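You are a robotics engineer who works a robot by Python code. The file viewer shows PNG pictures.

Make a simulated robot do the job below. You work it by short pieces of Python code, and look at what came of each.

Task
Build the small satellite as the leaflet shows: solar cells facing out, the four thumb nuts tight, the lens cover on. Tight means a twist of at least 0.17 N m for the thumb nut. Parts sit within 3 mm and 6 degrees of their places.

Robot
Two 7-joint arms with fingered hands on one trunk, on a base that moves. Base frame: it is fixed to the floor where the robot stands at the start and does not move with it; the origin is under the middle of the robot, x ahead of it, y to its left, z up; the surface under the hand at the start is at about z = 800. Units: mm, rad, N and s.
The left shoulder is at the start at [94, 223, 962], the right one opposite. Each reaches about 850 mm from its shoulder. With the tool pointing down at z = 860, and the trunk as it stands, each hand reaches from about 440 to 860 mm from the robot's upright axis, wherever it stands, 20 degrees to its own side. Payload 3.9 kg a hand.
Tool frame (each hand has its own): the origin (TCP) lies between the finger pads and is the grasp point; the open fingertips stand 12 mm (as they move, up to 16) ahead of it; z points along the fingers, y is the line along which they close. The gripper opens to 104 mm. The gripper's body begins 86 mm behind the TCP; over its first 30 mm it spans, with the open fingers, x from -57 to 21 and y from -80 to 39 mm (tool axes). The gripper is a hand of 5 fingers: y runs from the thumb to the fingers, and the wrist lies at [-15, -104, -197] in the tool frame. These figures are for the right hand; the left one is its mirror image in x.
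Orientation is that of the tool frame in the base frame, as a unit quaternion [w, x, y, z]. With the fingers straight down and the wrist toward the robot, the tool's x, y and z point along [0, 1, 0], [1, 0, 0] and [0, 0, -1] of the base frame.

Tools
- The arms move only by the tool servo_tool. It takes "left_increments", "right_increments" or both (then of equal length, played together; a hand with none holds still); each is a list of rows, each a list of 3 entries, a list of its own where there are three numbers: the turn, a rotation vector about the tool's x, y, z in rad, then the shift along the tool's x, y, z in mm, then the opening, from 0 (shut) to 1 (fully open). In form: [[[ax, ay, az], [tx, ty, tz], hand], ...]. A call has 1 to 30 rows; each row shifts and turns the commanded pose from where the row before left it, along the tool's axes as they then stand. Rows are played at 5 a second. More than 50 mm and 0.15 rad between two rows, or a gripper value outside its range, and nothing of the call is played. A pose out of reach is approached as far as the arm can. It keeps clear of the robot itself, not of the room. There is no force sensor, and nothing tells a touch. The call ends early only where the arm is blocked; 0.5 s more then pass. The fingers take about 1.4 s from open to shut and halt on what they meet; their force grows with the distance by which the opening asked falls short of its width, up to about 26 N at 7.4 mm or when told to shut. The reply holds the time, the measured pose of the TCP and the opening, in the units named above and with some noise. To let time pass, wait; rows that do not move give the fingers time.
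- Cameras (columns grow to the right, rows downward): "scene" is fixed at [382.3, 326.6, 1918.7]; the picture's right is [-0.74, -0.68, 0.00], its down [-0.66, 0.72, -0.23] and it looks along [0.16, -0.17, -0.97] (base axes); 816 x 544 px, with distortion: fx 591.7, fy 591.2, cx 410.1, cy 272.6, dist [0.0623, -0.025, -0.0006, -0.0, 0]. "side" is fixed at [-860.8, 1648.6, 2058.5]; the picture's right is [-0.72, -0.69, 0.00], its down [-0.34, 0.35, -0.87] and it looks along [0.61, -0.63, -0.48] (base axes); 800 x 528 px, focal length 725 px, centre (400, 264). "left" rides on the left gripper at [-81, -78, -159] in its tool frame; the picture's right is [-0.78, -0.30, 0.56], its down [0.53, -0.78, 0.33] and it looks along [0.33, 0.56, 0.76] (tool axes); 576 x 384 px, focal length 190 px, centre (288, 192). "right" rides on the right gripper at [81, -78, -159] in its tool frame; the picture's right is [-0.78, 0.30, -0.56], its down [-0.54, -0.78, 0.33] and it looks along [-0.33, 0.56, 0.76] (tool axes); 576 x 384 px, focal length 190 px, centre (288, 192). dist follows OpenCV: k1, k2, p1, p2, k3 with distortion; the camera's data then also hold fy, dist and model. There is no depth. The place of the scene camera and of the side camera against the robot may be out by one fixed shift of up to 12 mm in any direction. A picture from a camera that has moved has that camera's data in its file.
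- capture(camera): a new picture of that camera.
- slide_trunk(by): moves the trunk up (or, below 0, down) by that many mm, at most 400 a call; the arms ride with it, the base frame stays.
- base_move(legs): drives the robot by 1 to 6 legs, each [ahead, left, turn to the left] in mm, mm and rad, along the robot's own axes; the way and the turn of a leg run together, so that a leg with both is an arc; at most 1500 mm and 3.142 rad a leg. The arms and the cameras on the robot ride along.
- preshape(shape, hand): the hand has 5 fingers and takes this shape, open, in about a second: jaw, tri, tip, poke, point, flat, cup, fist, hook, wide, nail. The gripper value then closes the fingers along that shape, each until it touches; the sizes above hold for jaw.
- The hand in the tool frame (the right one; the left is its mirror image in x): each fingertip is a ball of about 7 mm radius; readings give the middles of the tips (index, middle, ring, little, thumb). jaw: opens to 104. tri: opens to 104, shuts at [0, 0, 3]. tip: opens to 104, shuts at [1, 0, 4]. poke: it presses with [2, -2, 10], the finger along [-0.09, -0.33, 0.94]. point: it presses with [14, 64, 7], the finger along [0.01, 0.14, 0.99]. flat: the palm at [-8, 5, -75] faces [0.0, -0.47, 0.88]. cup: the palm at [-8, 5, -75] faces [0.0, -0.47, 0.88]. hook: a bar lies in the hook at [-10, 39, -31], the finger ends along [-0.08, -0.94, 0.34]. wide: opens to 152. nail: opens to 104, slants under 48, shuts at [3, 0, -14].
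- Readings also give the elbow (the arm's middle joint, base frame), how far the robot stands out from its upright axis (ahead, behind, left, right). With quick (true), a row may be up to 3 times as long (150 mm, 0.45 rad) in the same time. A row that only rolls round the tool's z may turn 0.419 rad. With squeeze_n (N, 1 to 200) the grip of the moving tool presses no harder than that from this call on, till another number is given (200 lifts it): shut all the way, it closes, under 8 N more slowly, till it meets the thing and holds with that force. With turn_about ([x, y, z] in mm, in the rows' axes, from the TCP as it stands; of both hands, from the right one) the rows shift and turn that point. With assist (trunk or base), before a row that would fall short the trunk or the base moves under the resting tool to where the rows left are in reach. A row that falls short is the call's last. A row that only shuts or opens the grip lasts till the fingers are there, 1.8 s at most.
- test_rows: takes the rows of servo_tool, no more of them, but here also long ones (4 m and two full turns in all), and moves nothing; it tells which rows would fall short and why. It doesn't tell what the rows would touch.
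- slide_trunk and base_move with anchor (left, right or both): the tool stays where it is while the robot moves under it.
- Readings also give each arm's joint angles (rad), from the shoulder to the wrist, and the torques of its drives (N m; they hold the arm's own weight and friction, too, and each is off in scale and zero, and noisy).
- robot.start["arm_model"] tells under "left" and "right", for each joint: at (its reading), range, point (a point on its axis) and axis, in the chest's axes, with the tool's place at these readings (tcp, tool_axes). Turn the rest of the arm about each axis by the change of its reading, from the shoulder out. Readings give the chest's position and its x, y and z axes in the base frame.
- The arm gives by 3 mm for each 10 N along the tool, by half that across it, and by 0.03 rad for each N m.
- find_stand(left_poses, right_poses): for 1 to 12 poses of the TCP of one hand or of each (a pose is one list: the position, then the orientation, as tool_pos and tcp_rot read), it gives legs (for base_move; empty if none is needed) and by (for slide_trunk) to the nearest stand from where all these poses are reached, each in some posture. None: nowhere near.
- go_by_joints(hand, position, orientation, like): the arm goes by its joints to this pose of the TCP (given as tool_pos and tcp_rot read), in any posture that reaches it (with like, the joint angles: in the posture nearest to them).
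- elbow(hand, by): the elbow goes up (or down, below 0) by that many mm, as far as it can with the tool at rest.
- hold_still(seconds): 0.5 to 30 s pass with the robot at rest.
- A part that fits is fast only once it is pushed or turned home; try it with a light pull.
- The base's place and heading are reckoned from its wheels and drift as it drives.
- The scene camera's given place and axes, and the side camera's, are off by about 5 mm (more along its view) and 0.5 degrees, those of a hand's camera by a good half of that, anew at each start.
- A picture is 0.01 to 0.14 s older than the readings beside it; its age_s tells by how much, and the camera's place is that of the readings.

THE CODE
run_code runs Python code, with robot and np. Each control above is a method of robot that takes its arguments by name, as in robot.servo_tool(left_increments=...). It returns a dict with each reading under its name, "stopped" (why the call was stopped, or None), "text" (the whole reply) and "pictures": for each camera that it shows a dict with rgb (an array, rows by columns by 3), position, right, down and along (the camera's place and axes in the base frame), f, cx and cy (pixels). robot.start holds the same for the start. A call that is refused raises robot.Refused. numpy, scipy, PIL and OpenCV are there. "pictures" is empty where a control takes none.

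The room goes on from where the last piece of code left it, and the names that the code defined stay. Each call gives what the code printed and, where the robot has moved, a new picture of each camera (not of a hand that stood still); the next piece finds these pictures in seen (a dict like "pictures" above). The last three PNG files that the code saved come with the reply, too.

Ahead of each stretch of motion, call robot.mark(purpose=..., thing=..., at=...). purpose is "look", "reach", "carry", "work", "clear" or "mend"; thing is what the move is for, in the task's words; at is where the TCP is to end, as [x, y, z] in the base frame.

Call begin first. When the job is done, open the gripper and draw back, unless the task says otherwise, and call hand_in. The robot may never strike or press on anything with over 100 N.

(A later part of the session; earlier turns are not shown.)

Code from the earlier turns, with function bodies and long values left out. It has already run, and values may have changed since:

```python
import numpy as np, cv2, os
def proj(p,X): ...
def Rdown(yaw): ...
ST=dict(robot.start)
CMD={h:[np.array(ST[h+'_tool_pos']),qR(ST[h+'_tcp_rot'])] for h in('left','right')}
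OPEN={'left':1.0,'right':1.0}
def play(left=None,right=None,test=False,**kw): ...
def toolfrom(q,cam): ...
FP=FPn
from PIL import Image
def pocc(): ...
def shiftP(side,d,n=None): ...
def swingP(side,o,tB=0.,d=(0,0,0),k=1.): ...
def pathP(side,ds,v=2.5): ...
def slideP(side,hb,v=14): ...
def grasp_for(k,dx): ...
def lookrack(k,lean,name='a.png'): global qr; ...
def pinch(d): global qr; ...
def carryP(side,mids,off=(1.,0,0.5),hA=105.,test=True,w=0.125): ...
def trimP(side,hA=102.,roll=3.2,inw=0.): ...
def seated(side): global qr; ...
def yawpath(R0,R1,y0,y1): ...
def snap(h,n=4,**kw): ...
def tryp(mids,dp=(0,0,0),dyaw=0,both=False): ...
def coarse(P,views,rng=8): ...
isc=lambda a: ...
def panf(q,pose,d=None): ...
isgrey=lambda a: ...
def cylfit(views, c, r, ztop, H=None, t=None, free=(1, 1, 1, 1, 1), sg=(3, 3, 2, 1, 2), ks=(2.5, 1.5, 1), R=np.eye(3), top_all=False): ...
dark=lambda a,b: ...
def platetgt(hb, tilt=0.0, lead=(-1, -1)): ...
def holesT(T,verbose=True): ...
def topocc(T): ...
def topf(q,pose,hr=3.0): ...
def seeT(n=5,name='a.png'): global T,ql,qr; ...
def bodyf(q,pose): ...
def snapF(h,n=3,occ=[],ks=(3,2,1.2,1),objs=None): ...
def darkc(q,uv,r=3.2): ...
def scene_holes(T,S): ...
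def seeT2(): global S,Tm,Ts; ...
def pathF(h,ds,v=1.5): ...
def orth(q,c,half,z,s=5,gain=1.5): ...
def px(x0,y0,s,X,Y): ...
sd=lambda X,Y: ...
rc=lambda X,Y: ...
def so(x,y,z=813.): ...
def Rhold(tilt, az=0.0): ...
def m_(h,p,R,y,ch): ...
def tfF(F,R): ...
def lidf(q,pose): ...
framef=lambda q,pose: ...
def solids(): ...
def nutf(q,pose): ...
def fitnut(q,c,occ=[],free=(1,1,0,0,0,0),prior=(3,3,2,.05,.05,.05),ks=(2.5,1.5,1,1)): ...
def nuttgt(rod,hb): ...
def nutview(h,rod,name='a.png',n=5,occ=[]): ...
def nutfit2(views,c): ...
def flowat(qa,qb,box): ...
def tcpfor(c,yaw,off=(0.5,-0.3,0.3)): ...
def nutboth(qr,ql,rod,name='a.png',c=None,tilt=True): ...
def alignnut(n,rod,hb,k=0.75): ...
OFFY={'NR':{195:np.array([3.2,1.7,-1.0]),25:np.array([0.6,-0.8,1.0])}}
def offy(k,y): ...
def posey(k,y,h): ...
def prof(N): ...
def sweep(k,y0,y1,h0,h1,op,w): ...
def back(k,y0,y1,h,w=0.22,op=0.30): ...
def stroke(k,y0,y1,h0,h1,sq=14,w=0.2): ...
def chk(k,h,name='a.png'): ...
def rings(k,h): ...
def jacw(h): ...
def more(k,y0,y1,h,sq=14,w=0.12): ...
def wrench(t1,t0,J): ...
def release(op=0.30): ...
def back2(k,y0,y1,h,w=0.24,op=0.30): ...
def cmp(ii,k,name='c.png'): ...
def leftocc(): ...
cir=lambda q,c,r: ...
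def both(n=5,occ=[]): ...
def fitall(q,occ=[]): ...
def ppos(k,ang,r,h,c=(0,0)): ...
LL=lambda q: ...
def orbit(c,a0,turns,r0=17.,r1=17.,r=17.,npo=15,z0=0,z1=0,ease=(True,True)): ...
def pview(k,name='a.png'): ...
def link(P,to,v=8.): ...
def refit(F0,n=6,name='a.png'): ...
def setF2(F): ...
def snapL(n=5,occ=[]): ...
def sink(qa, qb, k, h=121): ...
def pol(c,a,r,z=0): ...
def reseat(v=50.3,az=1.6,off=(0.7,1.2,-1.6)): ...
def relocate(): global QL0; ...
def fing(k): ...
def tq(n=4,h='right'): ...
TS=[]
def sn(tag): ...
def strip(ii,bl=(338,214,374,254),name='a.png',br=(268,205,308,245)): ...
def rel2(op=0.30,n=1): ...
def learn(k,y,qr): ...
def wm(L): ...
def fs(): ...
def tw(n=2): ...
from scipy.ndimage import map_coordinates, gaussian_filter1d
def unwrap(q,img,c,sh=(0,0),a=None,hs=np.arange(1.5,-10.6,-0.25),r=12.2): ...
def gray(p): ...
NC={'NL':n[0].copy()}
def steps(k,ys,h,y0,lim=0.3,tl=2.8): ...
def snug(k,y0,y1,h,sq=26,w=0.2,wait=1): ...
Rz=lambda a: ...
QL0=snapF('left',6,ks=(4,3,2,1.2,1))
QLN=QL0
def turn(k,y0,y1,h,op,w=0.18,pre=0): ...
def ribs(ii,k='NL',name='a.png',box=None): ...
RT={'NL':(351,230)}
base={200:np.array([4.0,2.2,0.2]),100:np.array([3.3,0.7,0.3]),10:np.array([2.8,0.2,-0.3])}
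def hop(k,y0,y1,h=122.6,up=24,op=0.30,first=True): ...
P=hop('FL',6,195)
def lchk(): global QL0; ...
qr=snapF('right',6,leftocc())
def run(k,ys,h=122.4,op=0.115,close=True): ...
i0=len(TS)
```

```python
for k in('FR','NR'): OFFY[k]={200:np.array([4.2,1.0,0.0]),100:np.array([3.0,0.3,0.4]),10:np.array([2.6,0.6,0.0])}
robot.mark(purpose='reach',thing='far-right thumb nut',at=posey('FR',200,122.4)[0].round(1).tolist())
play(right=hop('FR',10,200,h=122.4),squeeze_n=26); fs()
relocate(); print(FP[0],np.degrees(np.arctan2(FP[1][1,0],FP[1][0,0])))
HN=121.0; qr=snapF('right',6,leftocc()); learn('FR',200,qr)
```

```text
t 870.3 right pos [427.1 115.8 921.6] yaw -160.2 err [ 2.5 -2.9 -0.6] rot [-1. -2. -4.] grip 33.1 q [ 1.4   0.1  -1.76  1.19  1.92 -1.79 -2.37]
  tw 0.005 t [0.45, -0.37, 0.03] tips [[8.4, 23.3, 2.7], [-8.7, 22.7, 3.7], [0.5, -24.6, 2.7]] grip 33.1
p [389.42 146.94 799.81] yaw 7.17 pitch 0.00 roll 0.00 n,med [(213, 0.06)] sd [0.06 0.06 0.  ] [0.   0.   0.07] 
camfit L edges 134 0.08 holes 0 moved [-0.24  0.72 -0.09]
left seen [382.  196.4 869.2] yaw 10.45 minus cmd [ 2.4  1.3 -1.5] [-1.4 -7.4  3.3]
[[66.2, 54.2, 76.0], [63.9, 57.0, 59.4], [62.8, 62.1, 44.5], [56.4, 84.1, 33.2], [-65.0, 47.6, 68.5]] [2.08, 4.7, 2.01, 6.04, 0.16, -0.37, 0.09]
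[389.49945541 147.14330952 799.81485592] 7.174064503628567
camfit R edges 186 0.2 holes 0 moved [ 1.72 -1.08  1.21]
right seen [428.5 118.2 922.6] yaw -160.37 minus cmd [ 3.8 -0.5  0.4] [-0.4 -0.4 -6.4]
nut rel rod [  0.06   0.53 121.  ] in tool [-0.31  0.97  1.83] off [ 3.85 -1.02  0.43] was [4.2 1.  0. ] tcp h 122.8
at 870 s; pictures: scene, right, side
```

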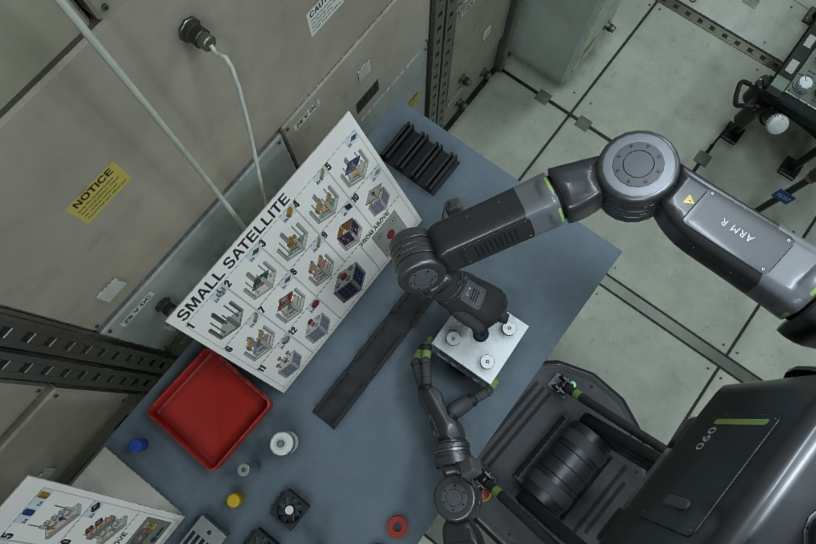

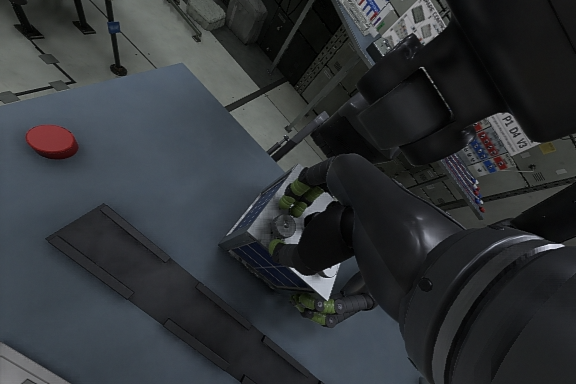

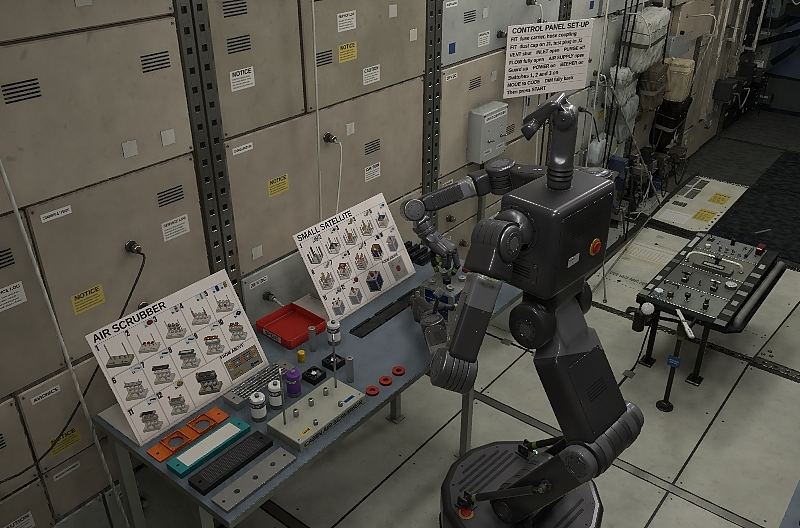

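```python
OFFY['FR'][100]=np.array([2.8,-0.4,0.6]); OFFY['FR'][10]=np.array([2.6,0.3,0.3])
robot.mark(purpose='work',thing='far-right thumb nut',at=posey('FR',10,122.2)[0].round(1).tolist())
i0=len(TS); y=run('FR',(200,110,55,10),h=122.2)
strip(range(i0,len(TS)),bl=(335,170,371,210))
```

```text
t 873.8 right pos [426.5 115.8 921.8] yaw 110.0 err [ 1.3 -1.1  0.4] rot [-2. -0.  1.] grip 14.1 q [ 1.33  0.57 -1.68  1.65  1.9  -0.95 -1.04]
  tw -0.048 t [0.61, 0.18, 0.04] tips [[9.3, 16.0, 4.2], [-9.5, 16.4, 3.0], [-1.8, -14.8, 2.9]] grip 14.1
t 875.8 right pos [425.4 115.1 920.1] yaw 54.8 err [ 1.3 -1.3 -1.5] rot [ 1. -3. -3.] grip 14.1 q [ 1.3   0.69 -1.73  2.02  0.87 -0.8   0.61]
  tw -0.062 t [-0.59, 0.13, -0.11] tips [[9.3, 16.0, 4.2], [-8.2, 14.6, 2.8], [-0.8, -14.1, 3.4]] grip 14.1
t 877.7 right pos [425.7 115.5 920.9] yaw 9.7 err [ 2.2 -1.4 -0.8] rot [ 0.  0. -5.] grip 14.0 q [ 1.14  0.52 -1.61  2.12  0.47 -1.48  1.48]
  tw 0.001 t [-0.98, -0.39, -0.02] tips [[8.9, 14.6, 3.5], [-9.2, 15.3, 3.0], [-2.6, -14.1, 2.7]] grip 14.0
at 878 s; pictures: scene, right, side, a.png
```

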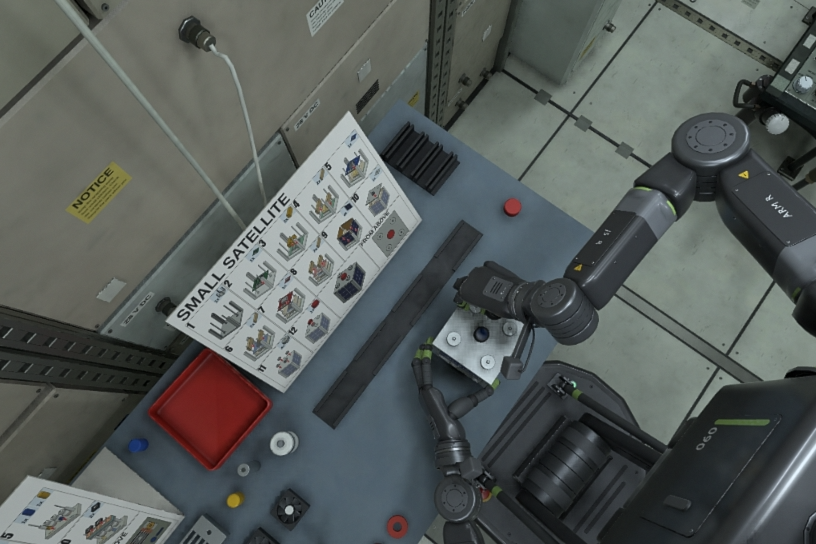

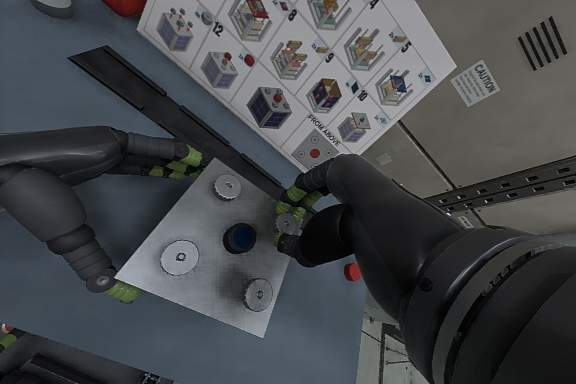

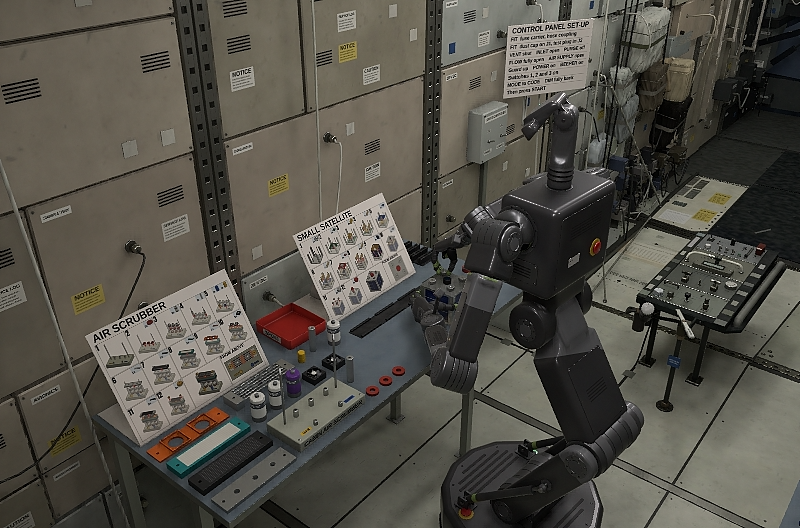

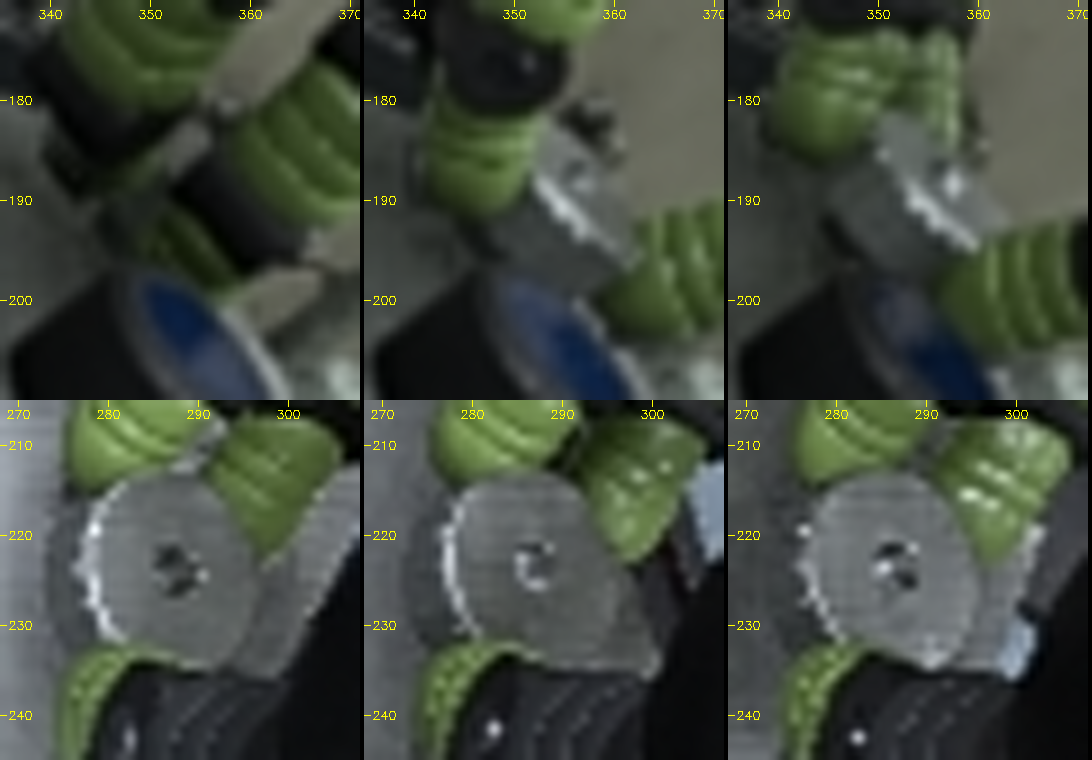

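```python
play(right=[(CMD['right'][0],CMD['right'][1],0.3)]+sweep('FR',10,200,122.2,122.2,0.3,0.24)); fs()
HN=120.6; qr=snapF('right',6,leftocc()); old=offy('FR',200); learn('FR',200,qr)
if np.abs(OFFY['FR'][200]-old).max()<3.5:
    i0=len(TS); y=run('FR',(200,150,105,60,15),h=122.2)
    strip(range(i0,len(TS)),bl=(335,170,371,210))
```

```text
t 882.7 right pos [427.2 117.2 920.3] yaw -160.0 err [ 2.3 -2.1 -1.3] rot [ 1.  2. -1.] grip 29.8 q [ 1.41  0.1  -1.78  1.18  1.94 -1.78 -2.39]
  tw 0.055 t [0.59, -0.42, 0.07] tips [[8.8, 23.3, 3.4], [-8.2, 22.0, 4.7], [-0.2, -22.7, 3.3]] grip 29.8
camfit R edges 175 0.19 holes 0 moved [2.54 1.46 0.15]
right seen [428.9 119.8 921.3] yaw -160.10 minus cmd [ 4.   0.5 -0.3] [ 1.1  2.5 -1.7]
nut rel rod [  0.06   0.34 120.6 ] in tool [1.22 1.94 0.84] off [ 4.02  0.12 -0.33] was [ 3.85 -1.02  0.43] tcp h 121.4
t 885.3 right pos [426.6 115.3 921.5] yaw 149.7 err [ 1.2 -2.  -0.4] rot [-3.  1. -4.] grip 16.5 q [ 1.36  0.35 -1.69  1.35  2.07 -1.39 -1.71]
  tw -0.047 t [0.93, -0.13, 0.02] tips [[8.8, 14.4, 3.0], [-9.8, 15.0, 2.5], [-0.9, -15.2, 2.4]] grip 16.5
t 886.8 right pos [427.3 116.  920.9] yaw 104.9 err [ 2.1 -0.7 -0.6] rot [-2. -0. -1.] grip 16.6 q [ 1.39  0.58 -1.76  1.69  1.9  -0.85 -0.94]
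  tw -0.049 t [0.75, 0.19, 0.08] tips [[8.8, 14.4, 3.0], [-9.8, 15.0, 2.5], [-0.9, -15.2, 2.4]] grip 16.6
t 889.3 right pos [427.  115.5 920.9] yaw 60.0 err [ 2.8 -0.9 -0.6] rot [ 1.  4. -0.] grip 16.5 q [ 1.4   0.67 -1.84  2.    0.97 -0.7   0.52]
  tw -0.052 t [-0.42, 0.38, -0.06] tips [[8.5, 14.7, 3.8], [-9.0, 14.1, 3.7], [0.7, -15.7, 2.0]] grip 16.5
t 890.9 right pos [425.1 116.2 921.9] yaw 14.5 err [ 1.5 -0.6  0.2] rot [ 6. -2. -8.] grip 16.2 q [ 1.19  0.55 -1.67  2.12  0.49 -1.38  1.45]
  tw 0.050 t [-1.14, -0.15, 0.07] tips [[8.3, 14.0, 2.3], [-9.0, 14.1, 3.7], [-2.2, -14.7, 1.9]] grip 16.2
at 891 s; pictures: scene, right, side, a.png
```

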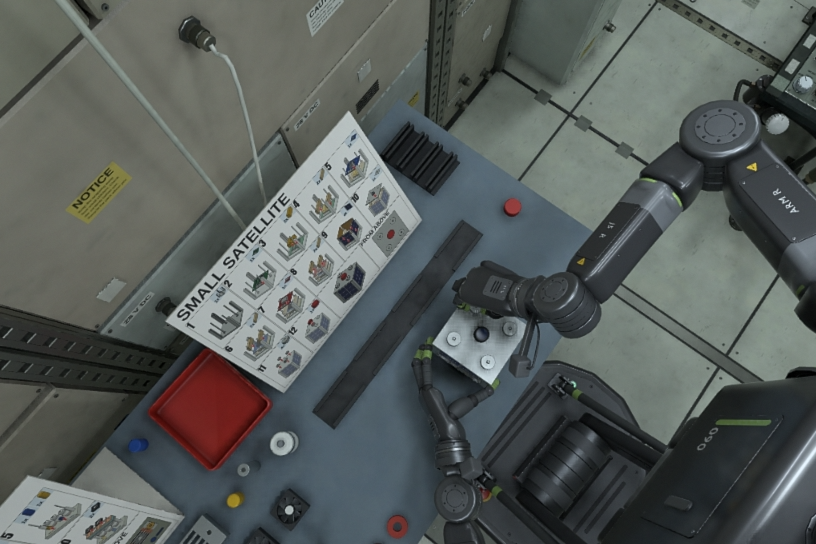

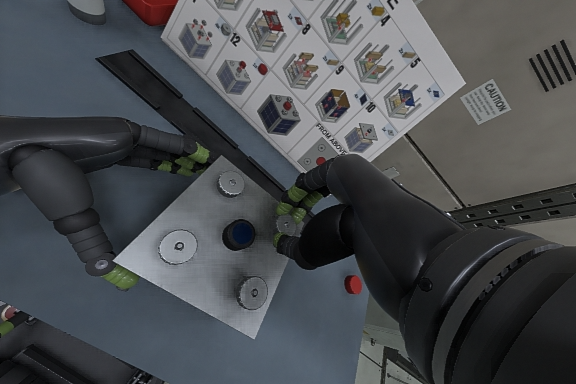

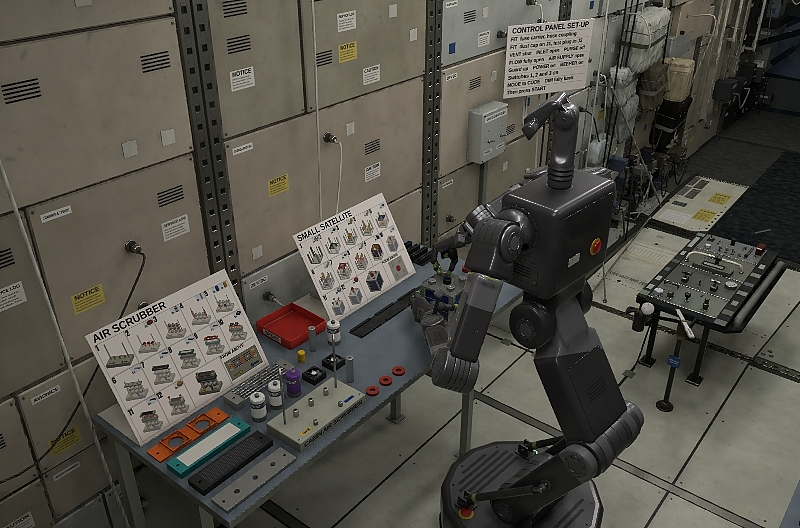

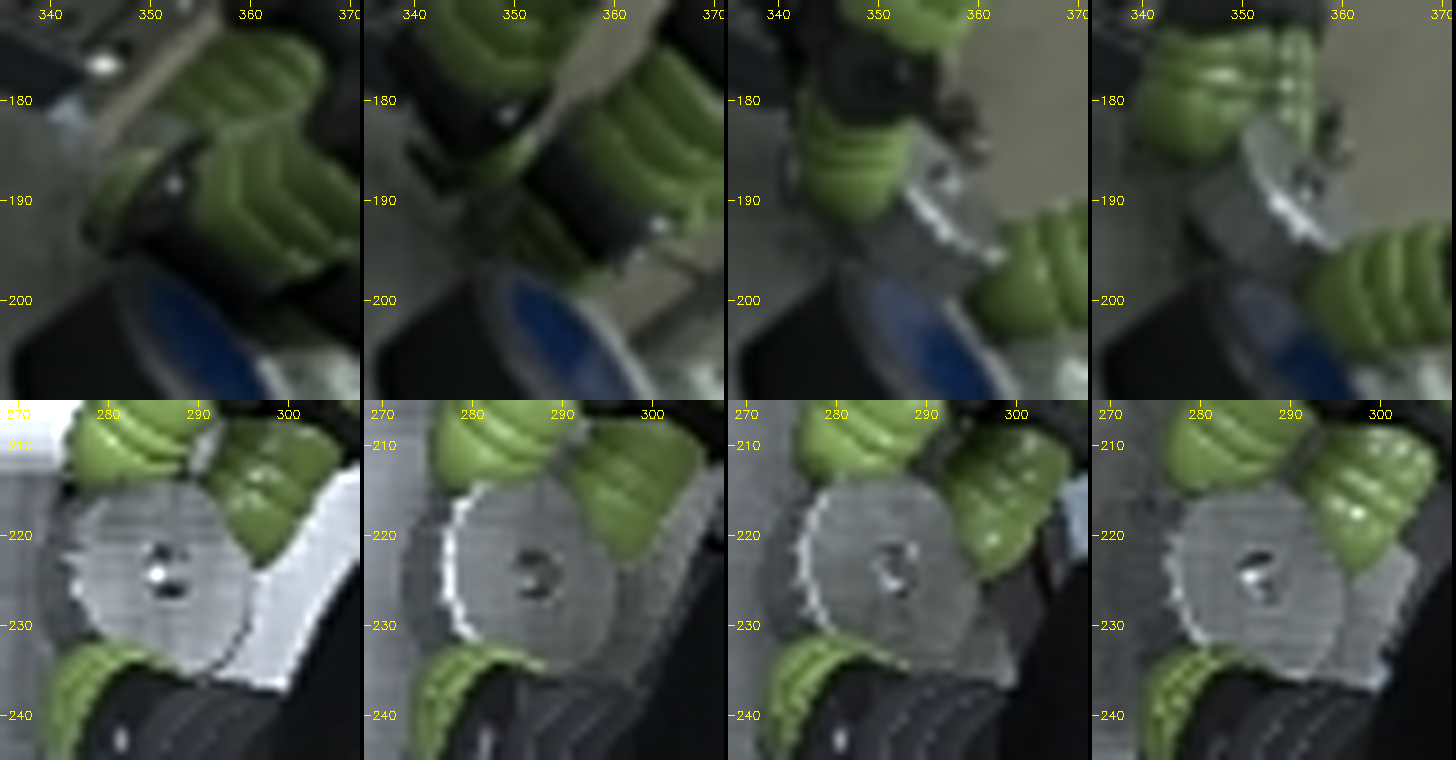

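```python
play(right=[(CMD['right'][0],CMD['right'][1],0.3)]+sweep('FR',15,170,122.2,122.2,0.3,0.24)); fs()
HN=120.3; qr=snapF('right',6,leftocc()); old=offy('FR',170); learn('FR',170,qr)
if np.abs(OFFY['FR'][170]-old).max()<3.5:
    i0=len(TS); y=run('FR',(170,135,100,70,40,10),h=121.9)
    strip(range(i0,len(TS)),bl=(335,170,371,210))
```

```text
t 895.0 right pos [429.1 120.3 923.2] yaw 169.6 err [3.9 2.7 1.1] rot [12.  2. -7.] grip 31.8 q [ 1.39  0.23 -1.74  1.23  2.08 -1.56 -2.01]
  tw -0.123 t [-0.32, -0.85, 0.05] tips [[9.0, 22.4, 4.8], [-10.1, 19.3, 2.8], [0.5, -24.0, 3.9]] grip 31.8
camfit R edges 180 0.15 holes 0 moved [2.7  1.88 0.67]
right seen [430.  122.3 923.4] yaw 169.53 minus cmd [4.8 4.6 1.3] [13.7 -0.1 -8.2]
nut rel rod [ -1.09   0.62 120.3 ] in tool [4.79 2.9  3.19] off [5.96 4.16 1.29] was [ 3.65 -0.03 -0.05] tcp h 123.5
at 895 s; pictures: scene, right, side
```

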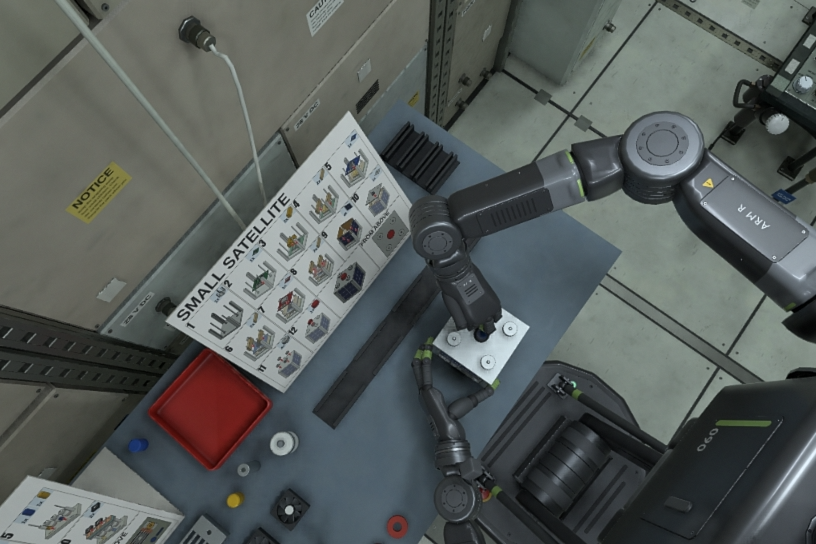

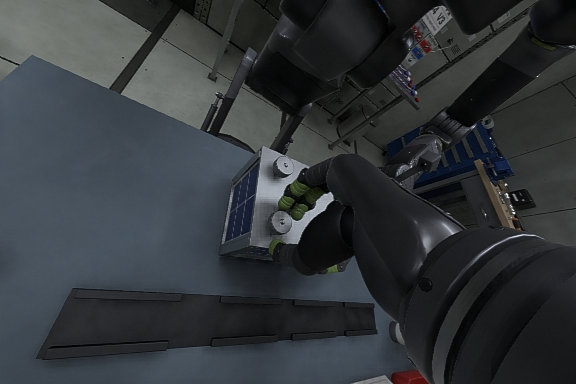

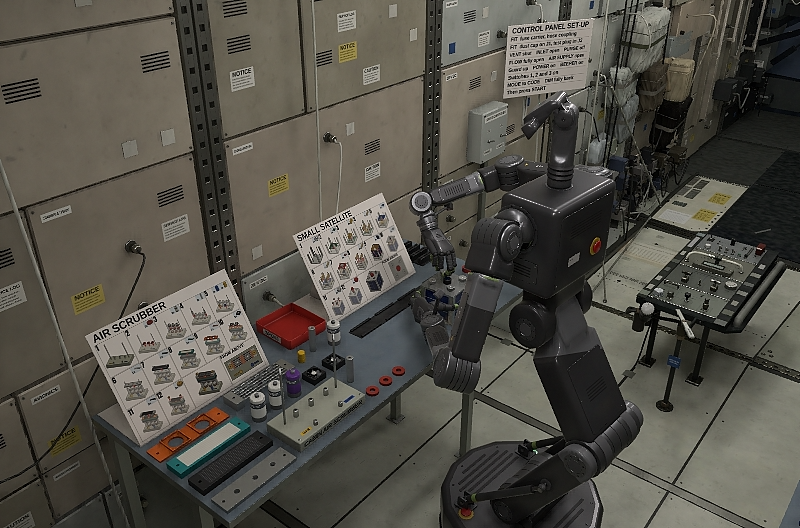

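```python
OFFY['FR'].pop(170)
i0=len(TS); y=run('FR',(170,135,100,70,40,10),h=121.9)
strip(range(i0,len(TS)),bl=(335,170,371,210))
```

```text
t 897.5 right pos [426.8 116.3 921.2] yaw 134.8 err [ 1.4 -0.7 -0.2] rot [ 2.  1. -4.] grip 16.2 q [ 1.38  0.43 -1.73  1.45  2.09 -1.2  -1.51]
  tw -0.043 t [0.8, 0.22, -0.01] tips [[10.0, 13.7, 2.9], [-9.4, 14.0, 3.8], [-1.9, -14.1, 2.2]] grip 16.2
t 899.0 right pos [427.3 115.9 921.4] yaw 100.1 err [ 2.2 -0.8  0.3] rot [ 0. -2.  2.] grip 16.3 q [ 1.43  0.6  -1.83  1.72  1.89 -0.76 -0.85]
  tw -0.076 t [0.55, 0.6, 0.01] tips [[9.0, 14.1, 4.2], [-9.9, 13.9, 3.6], [-3.3, -14.6, 2.2]] grip 16.3
t 900.5 right pos [425.3 116.2 919.4] yaw 70.3 err [ 0.8 -0.2 -1.8] rot [ 2. -0.  5.] grip 16.4 q [ 1.54  0.63 -2.    1.94  1.21 -0.52  0.24]
  tw 0.084 t [-0.15, 0.43, 0.06] tips [[8.8, 12.5, 3.3], [-9.8, 14.9, 2.6], [-2.8, -14.1, 1.8]] grip 16.4
t 902.0 right pos [424.2 115.4 921.5] yaw 39.9 err [ 0.3 -1.1  0.2] rot [ 5.  2. -1.] grip 12.8 q [ 1.35  0.64 -1.8   2.09  0.66 -0.95  1.05]
  tw 0.009 t [-1.39, -0.01, -0.04] tips [[8.8, 10.1, 2.8], [-9.8, 12.7, 2.8], [2.7, -10.2, 2.0]] grip 12.8
resists
at 902 s; pictures: scene, right, side, a.png
```

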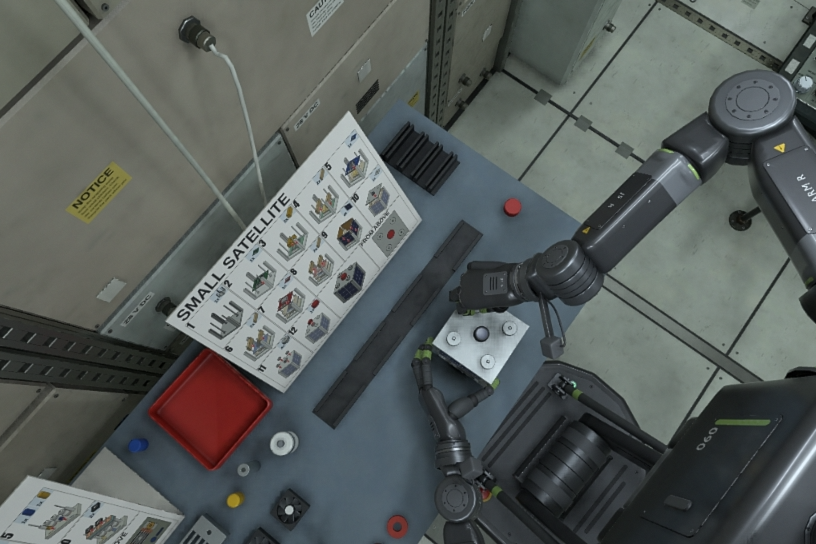

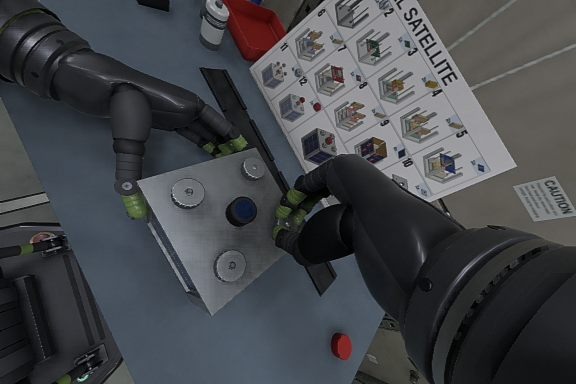

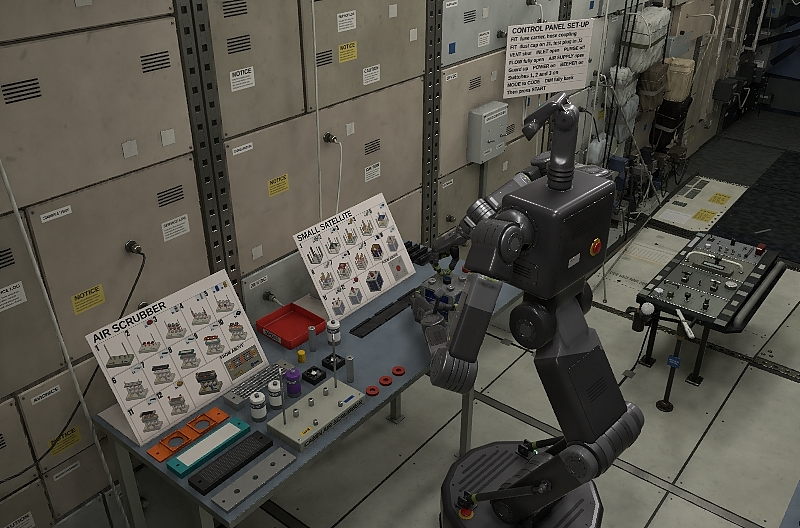

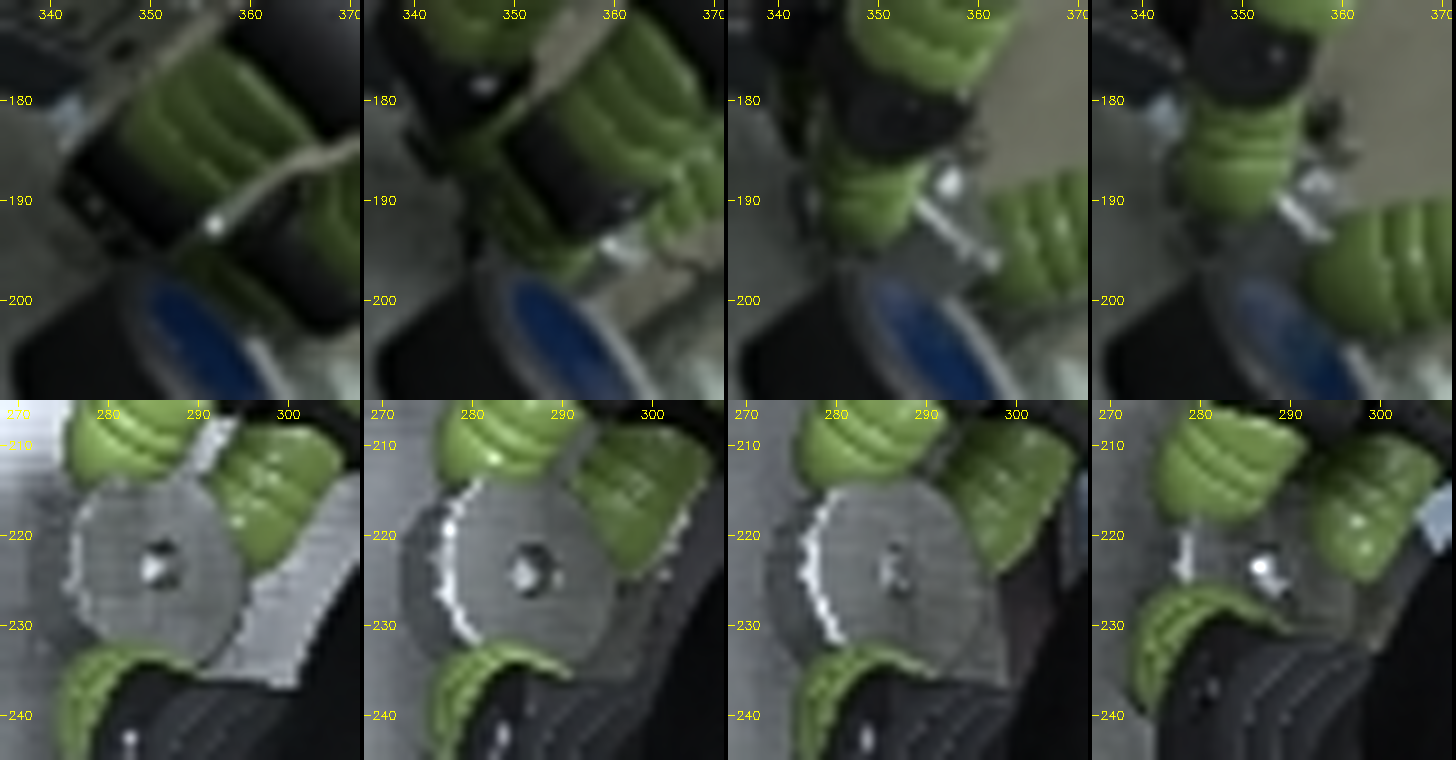

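```python
OFFY['NR']={200:np.array([4.0,1.0,0.0]),100:np.array([2.9,0.2,0.3]),10:np.array([2.6,0.4,0.0])}
robot.mark(purpose='reach',thing='near-right thumb nut',at=posey('NR',208,122.4)[0].round(1).tolist())
play(right=hop('NR',40,208,h=122.4,op=0.27),squeeze_n=26); fs()
relocate(); print(FP[0],np.degrees(np.arctan2(FP[1][1,0],FP[1][0,0])))
HN=121.1; qr=snapF('right',6,leftocc()); learn('NR',208,qr)
```

```text
t 908.6 right pos [359.9 109.8 920.7] yaw -152.3 err [ 2.7  0.8 -1.5] rot [-1. -2. -5.] grip 29.3 q [ 1.45  0.16 -1.85  1.52  1.96 -1.69 -2.29]
  tw 0.020 t [0.61, -0.35, 0.04] tips [[8.4, 20.6, 3.9], [-9.5, 21.4, 3.8], [0.1, -21.5, 3.1]] grip 29.3
p [388.82 146.42 799.81] yaw 7.09 pitch 0.00 roll 0.00 n,med [(168, 0.08)] sd [0.11 0.06 0.  ] [0.   0.   0.11] 
camfit L edges 109 0.15 holes 0 moved [ 0.25  0.17 -0.3 ]
left seen [381.2 196.2 868.9] yaw 10.61 minus cmd [ 1.5  1.  -1.8] [-2.3 -5.6  6.2]
[[66.0, 55.1, 75.8], [64.3, 56.8, 58.4], [62.4, 62.7, 44.1], [55.8, 84.6, 32.8], [-66.0, 46.9, 68.4]] [2.2, 3.64, 2.97, 6.03, 0.07, -0.33, 0.04]
[388.89750387 146.6164135  799.81485592] 7.092361424034906
camfit R edges 226 0.15 holes 0 moved [0.54 0.65 2.03]
right seen [360.5 111.9 922.1] yaw -152.43 minus cmd [ 3.4  2.9 -0.1] [ 3.  -2.3 -7.5]
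nut rel rod [ -0.84  -0.52 121.1 ] in tool [2.5  3.49 1.15] off [ 4.14  3.51 -0.13] was [4. 1. 0.] tcp h 122.3
at 909 s; pictures: scene, right, side
```

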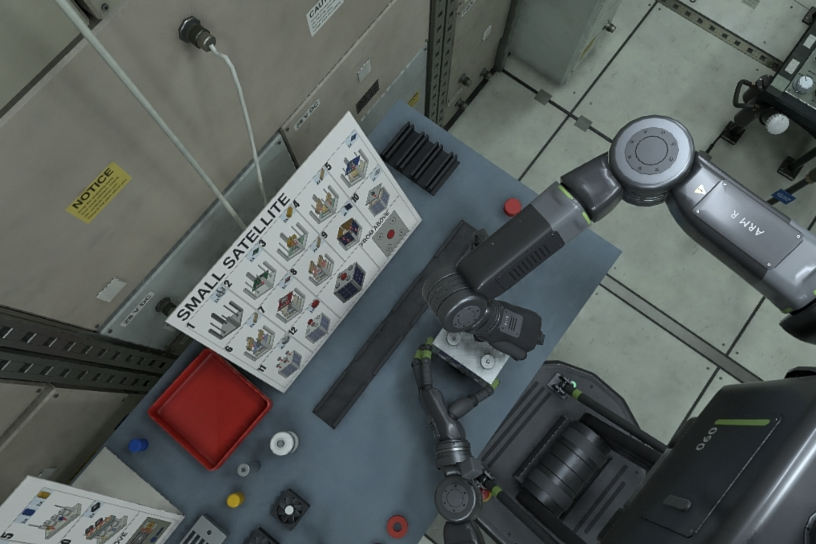

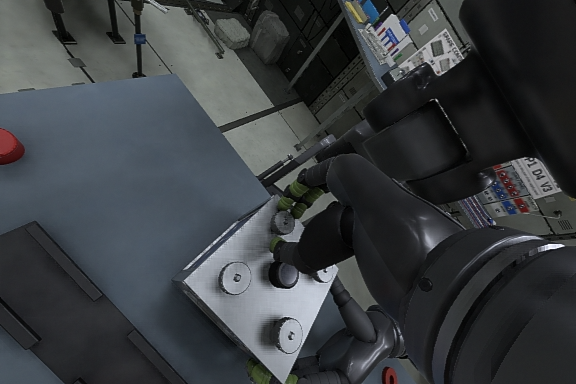

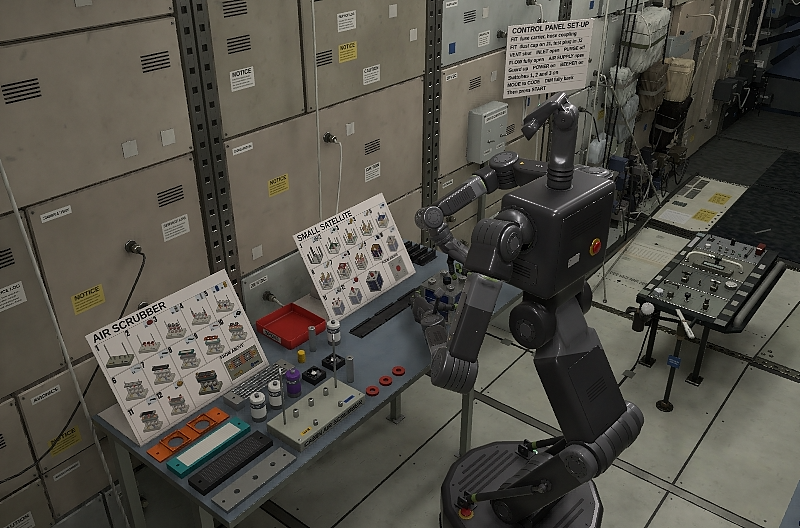

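```python
OFFY['NR'][208]=np.array([4.1,3.0,-0.1]); OFFY['NR'][100]=np.array([3.0,1.0,0.3])
def run(k,ys,h=122.4,op=0.115,close=True):
    for y0,y1 in zip(ys[:-1],ys[1:]):
        P=[(posey(k,y0,h)[0],Rdown(y0),OPEN['right']),(posey(k,y0,h)[0],Rdown(y0),op)] if close and y0==ys[0] else []
        if P: c=CMD['right']; CMD['right']=[P[-1][0],P[-1][1]]
        S=sweep(k,y0,y1,h,h,op,0.2)
        if P: CMD['right']=c
        play(right=P+S,squeeze_n=26); fs(); sn(y1)
        T=np.array(ST['right_fingertips'])
        if abs(T[4,0])>4 or T[0,1]<11 or T[1,1]>17: print('resists'); return y1
    return y1
robot.mark(purpose='work',thing='near-right thumb nut',at=posey('NR',15,122.2)[0].round(1).tolist())
i0=len(TS); y=run('NR',(208,15),h=122.2)
play(right=[(CMD['right'][0],CMD['right'][1],0.255)]+sweep('NR',15,208,122.0,122.0,0.255,0.24)); fs()
HN=120.7; qr=snapF('right',6,leftocc()); learn('NR',208,qr); strip([i0],bl=(368,220,404,260))
```

```text
t 914.0 right pos [357.  106.4 919.6] yaw 14.6 err [ 1.6 -1.3 -2.4] rot [ 0. -3. -6.] grip 16.2 q [ 1.08  0.57 -1.67  2.32  0.37 -1.55  1.51]
  tw 0.015 t [-0.58, 0.59, 0.15] tips [[8.7, 14.6, 4.5], [-9.5, 13.0, 3.2], [0.7, -14.8, 2.2]] grip 16.2
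t 919.6 right pos [358.  105.8 920.2] yaw -152.1 err [ 1.6 -0.7 -1.7] rot [-1.  3. -2.] grip 27.4 q [ 1.48  0.17 -1.89  1.53  1.98 -1.65 -2.3 ]
  tw -0.057 t [0.5, -0.37, -0.02] tips [[8.1, 20.5, 4.0], [-8.2, 21.3, 3.8], [-0.2, -21.4, 2.2]] grip 27.4
camfit R edges 218 0.17 holes 0 moved [ 0.28 -0.45  0.59]
right seen [359.6 107.7 921.9] yaw -151.98 minus cmd [ 3.2  1.2 -0. ] [ 0.7 -5.9  0.3]
nut rel rod [ -0.81  -0.34 120.7 ] in tool [-0.96  0.59  1.35] off [ 3.92  1.59 -0.05] was [ 4.1  3.  -0.1] tcp h 122.1
at 920 s; pictures: scene, right, side, a.png
```

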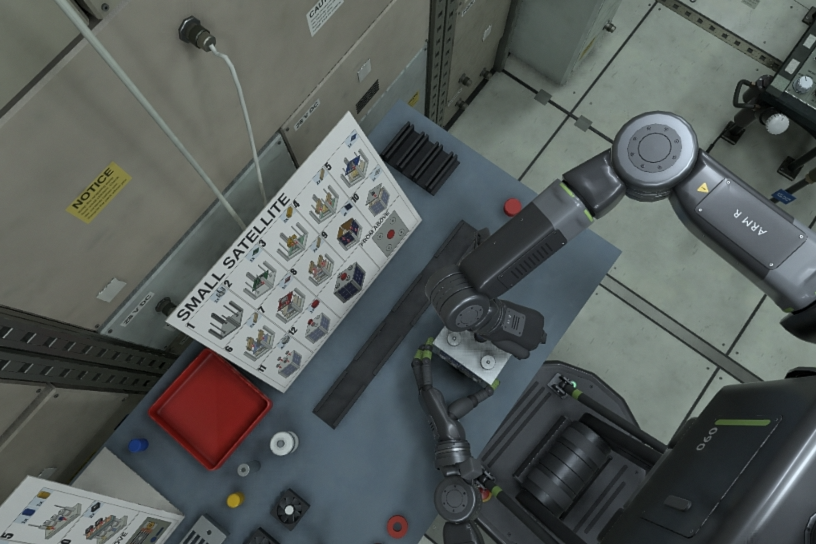

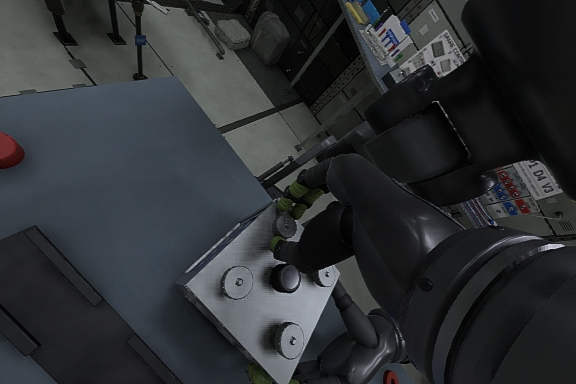

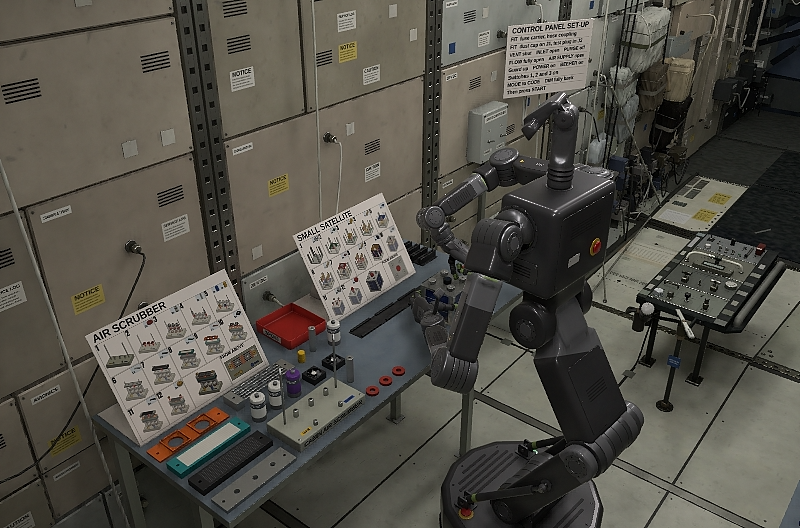

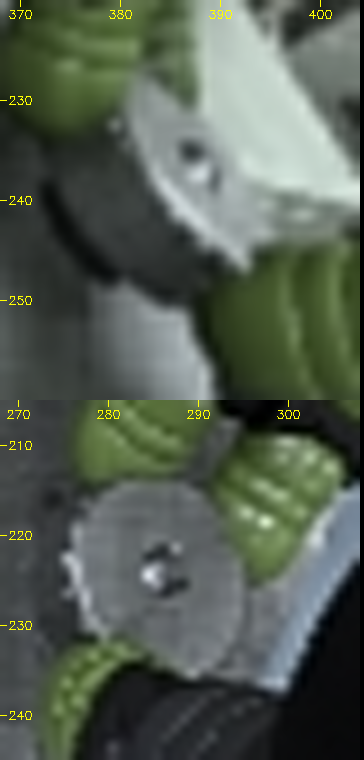

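```python
OFFY['NR'][208]=np.array([4.0,2.0,-0.1])
i0=len(TS); y=run('NR',(208,110,55,15),h=122.0)
strip(range(i0,len(TS)),bl=(368,220,404,260))
```

```text
t 922.8 right pos [358.4 105.4 919.9] yaw 109.9 err [ 1.5 -0.9 -1.7] rot [ 1. -4. -1.] grip 15.2 q [ 1.52  0.64 -1.97  1.92  1.9  -0.7  -0.91]
  tw -0.114 t [0.33, 0.27, -0.04] tips [[9.1, 14.4, 4.4], [-9.1, 14.1, 2.8], [0.3, -15.4, 1.7]] grip 15.2
t 924.8 right pos [357.3 104.9 919.9] yaw 54.7 err [ 1.4 -1.8 -1.8] rot [ 3. -5. -5.] grip 15.7 q [ 1.33  0.74 -1.85  2.26  0.65 -0.86  0.86]
  tw -0.079 t [-0.88, 0.22, -0.1] tips [[8.2, 14.2, 2.6], [-9.7, 14.2, 3.3], [-0.9, -14.3, 3.6]] grip 15.7
t 926.4 right pos [357.4 106.  920.5] yaw 14.7 err [ 2.  -1.7 -1.3] rot [-2. -6. -5.] grip 15.1 q [ 1.13  0.56 -1.72  2.33  0.38 -1.55  1.55]
  tw -0.030 t [-0.99, -0.03, 0.03] tips [[8.2, 14.2, 2.6], [-8.9, 14.4, 3.7], [-2.7, -14.6, 2.9]] grip 15.1
at 926 s; pictures: scene, right, side, a.png
```

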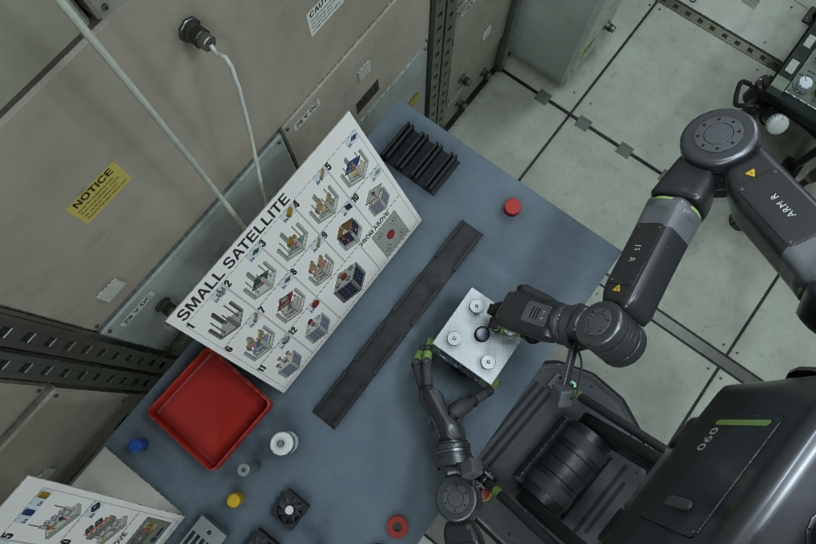

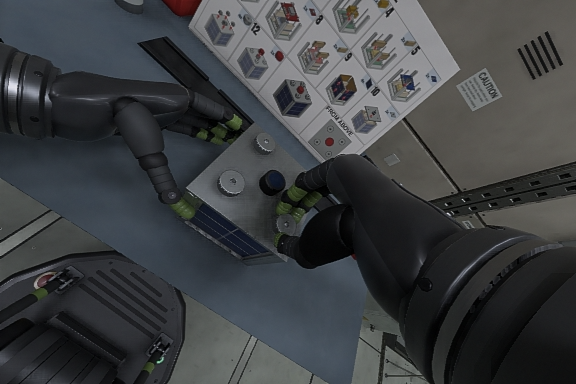

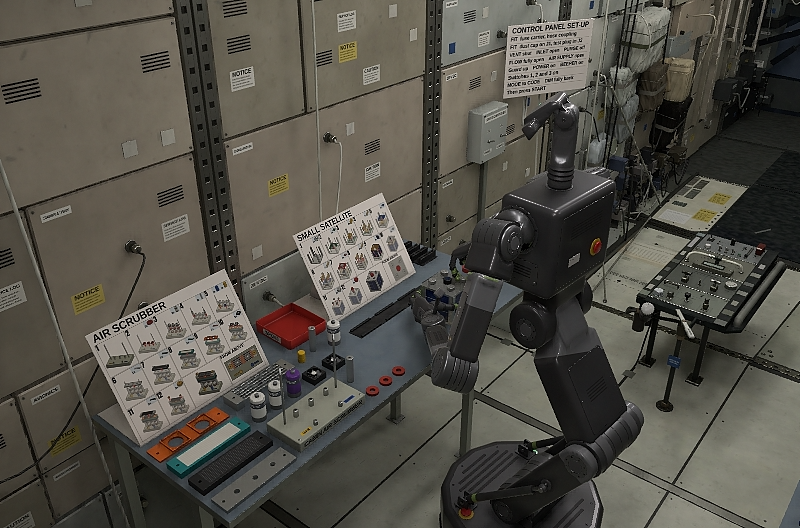

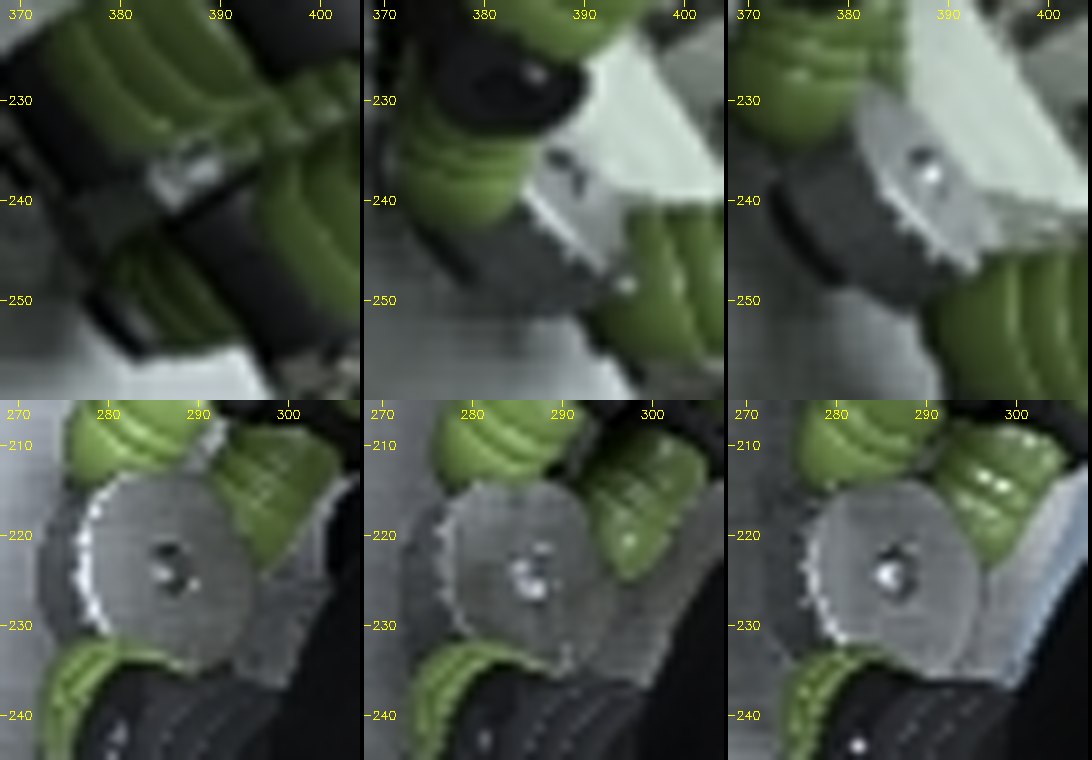

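```python
play(right=[(CMD['right'][0],CMD['right'][1],0.255)]+sweep('NR',15,208,121.9,121.9,0.255,0.24)); fs()
HN=120.3; qr=snapF('right',6,leftocc()); old=offy('NR',208); learn('NR',208,qr)
if np.abs(OFFY['NR'][208]-old).max()<3:
    i0=len(TS); y=run('NR',(208,150,110,75,45,15),h=121.8)
    strip(range(i0,len(TS)),bl=(368,220,404,260))
```

```text
t 931.9 right pos [359.4 107.4 923. ] yaw -152.4 err [ 2.9 -0.1  1.2] rot [ 0.  0. -6.] grip 27.1 q [ 1.5   0.16 -1.91  1.53  2.   -1.64 -2.3 ]
  tw -0.043 t [0.57, -0.44, 0.0] tips [[9.0, 20.0, 3.8], [-9.5, 21.4, 3.6], [-1.0, -20.3, 3.5]] grip 27.1
camfit R edges 184 0.15 holes 0 moved [-0.3   0.96  1.15]
right seen [357.4 108.6 923.1] yaw -151.95 minus cmd [0.9 1.1 1.3] [ 0.7 -5.5  0.9]
nut rel rod [ -3.94  -0.49 120.3 ] in tool [-0.1   2.13  2.96] off [4.77 2.07 1.27] was [ 4.   2.  -0.1] tcp h 123.3
t 934.8 right pos [358.5 106.  918.7] yaw 149.8 err [ 1.7 -0.7 -2.2] rot [ 4.  0. -3.] grip 17.0 q [ 1.46  0.45 -1.87  1.67  2.12 -1.17 -1.61]
  tw -0.068 t [0.49, 0.41, -0.1] tips [[9.2, 15.8, 3.1], [-10.4, 14.1, 3.6], [0.4, -12.6, 2.1]] grip 17.0
t 936.4 right pos [358.1 106.3 920.5] yaw 109.7 err [ 1.2 -0.  -0.7] rot [ 6.  3. -5.] grip 14.8 q [ 1.52  0.64 -1.98  1.92  1.92 -0.69 -0.92]
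  tw -0.044 t [0.05, 0.82, -0.09] tips [[9.1, 14.2, 3.4], [-9.8, 14.7, 3.8], [-0.8, -13.2, 1.9]] grip 14.8
t 937.9 right pos [358.4 105.3 921.5] yaw 74.7 err [ 2.1 -1.1  0.1] rot [ 2. -2. -5.] grip 12.6 q [ 1.54  0.71 -2.06  2.15  1.   -0.55  0.39]
  tw -0.075 t [0.26, 0.68, 0.07] tips [[9.1, 14.2, 3.4], [-8.9, 13.0, 4.4], [-4.5, -12.1, 2.7]] grip 12.6
resists
at 938 s; pictures: scene, right, side, a.png
```

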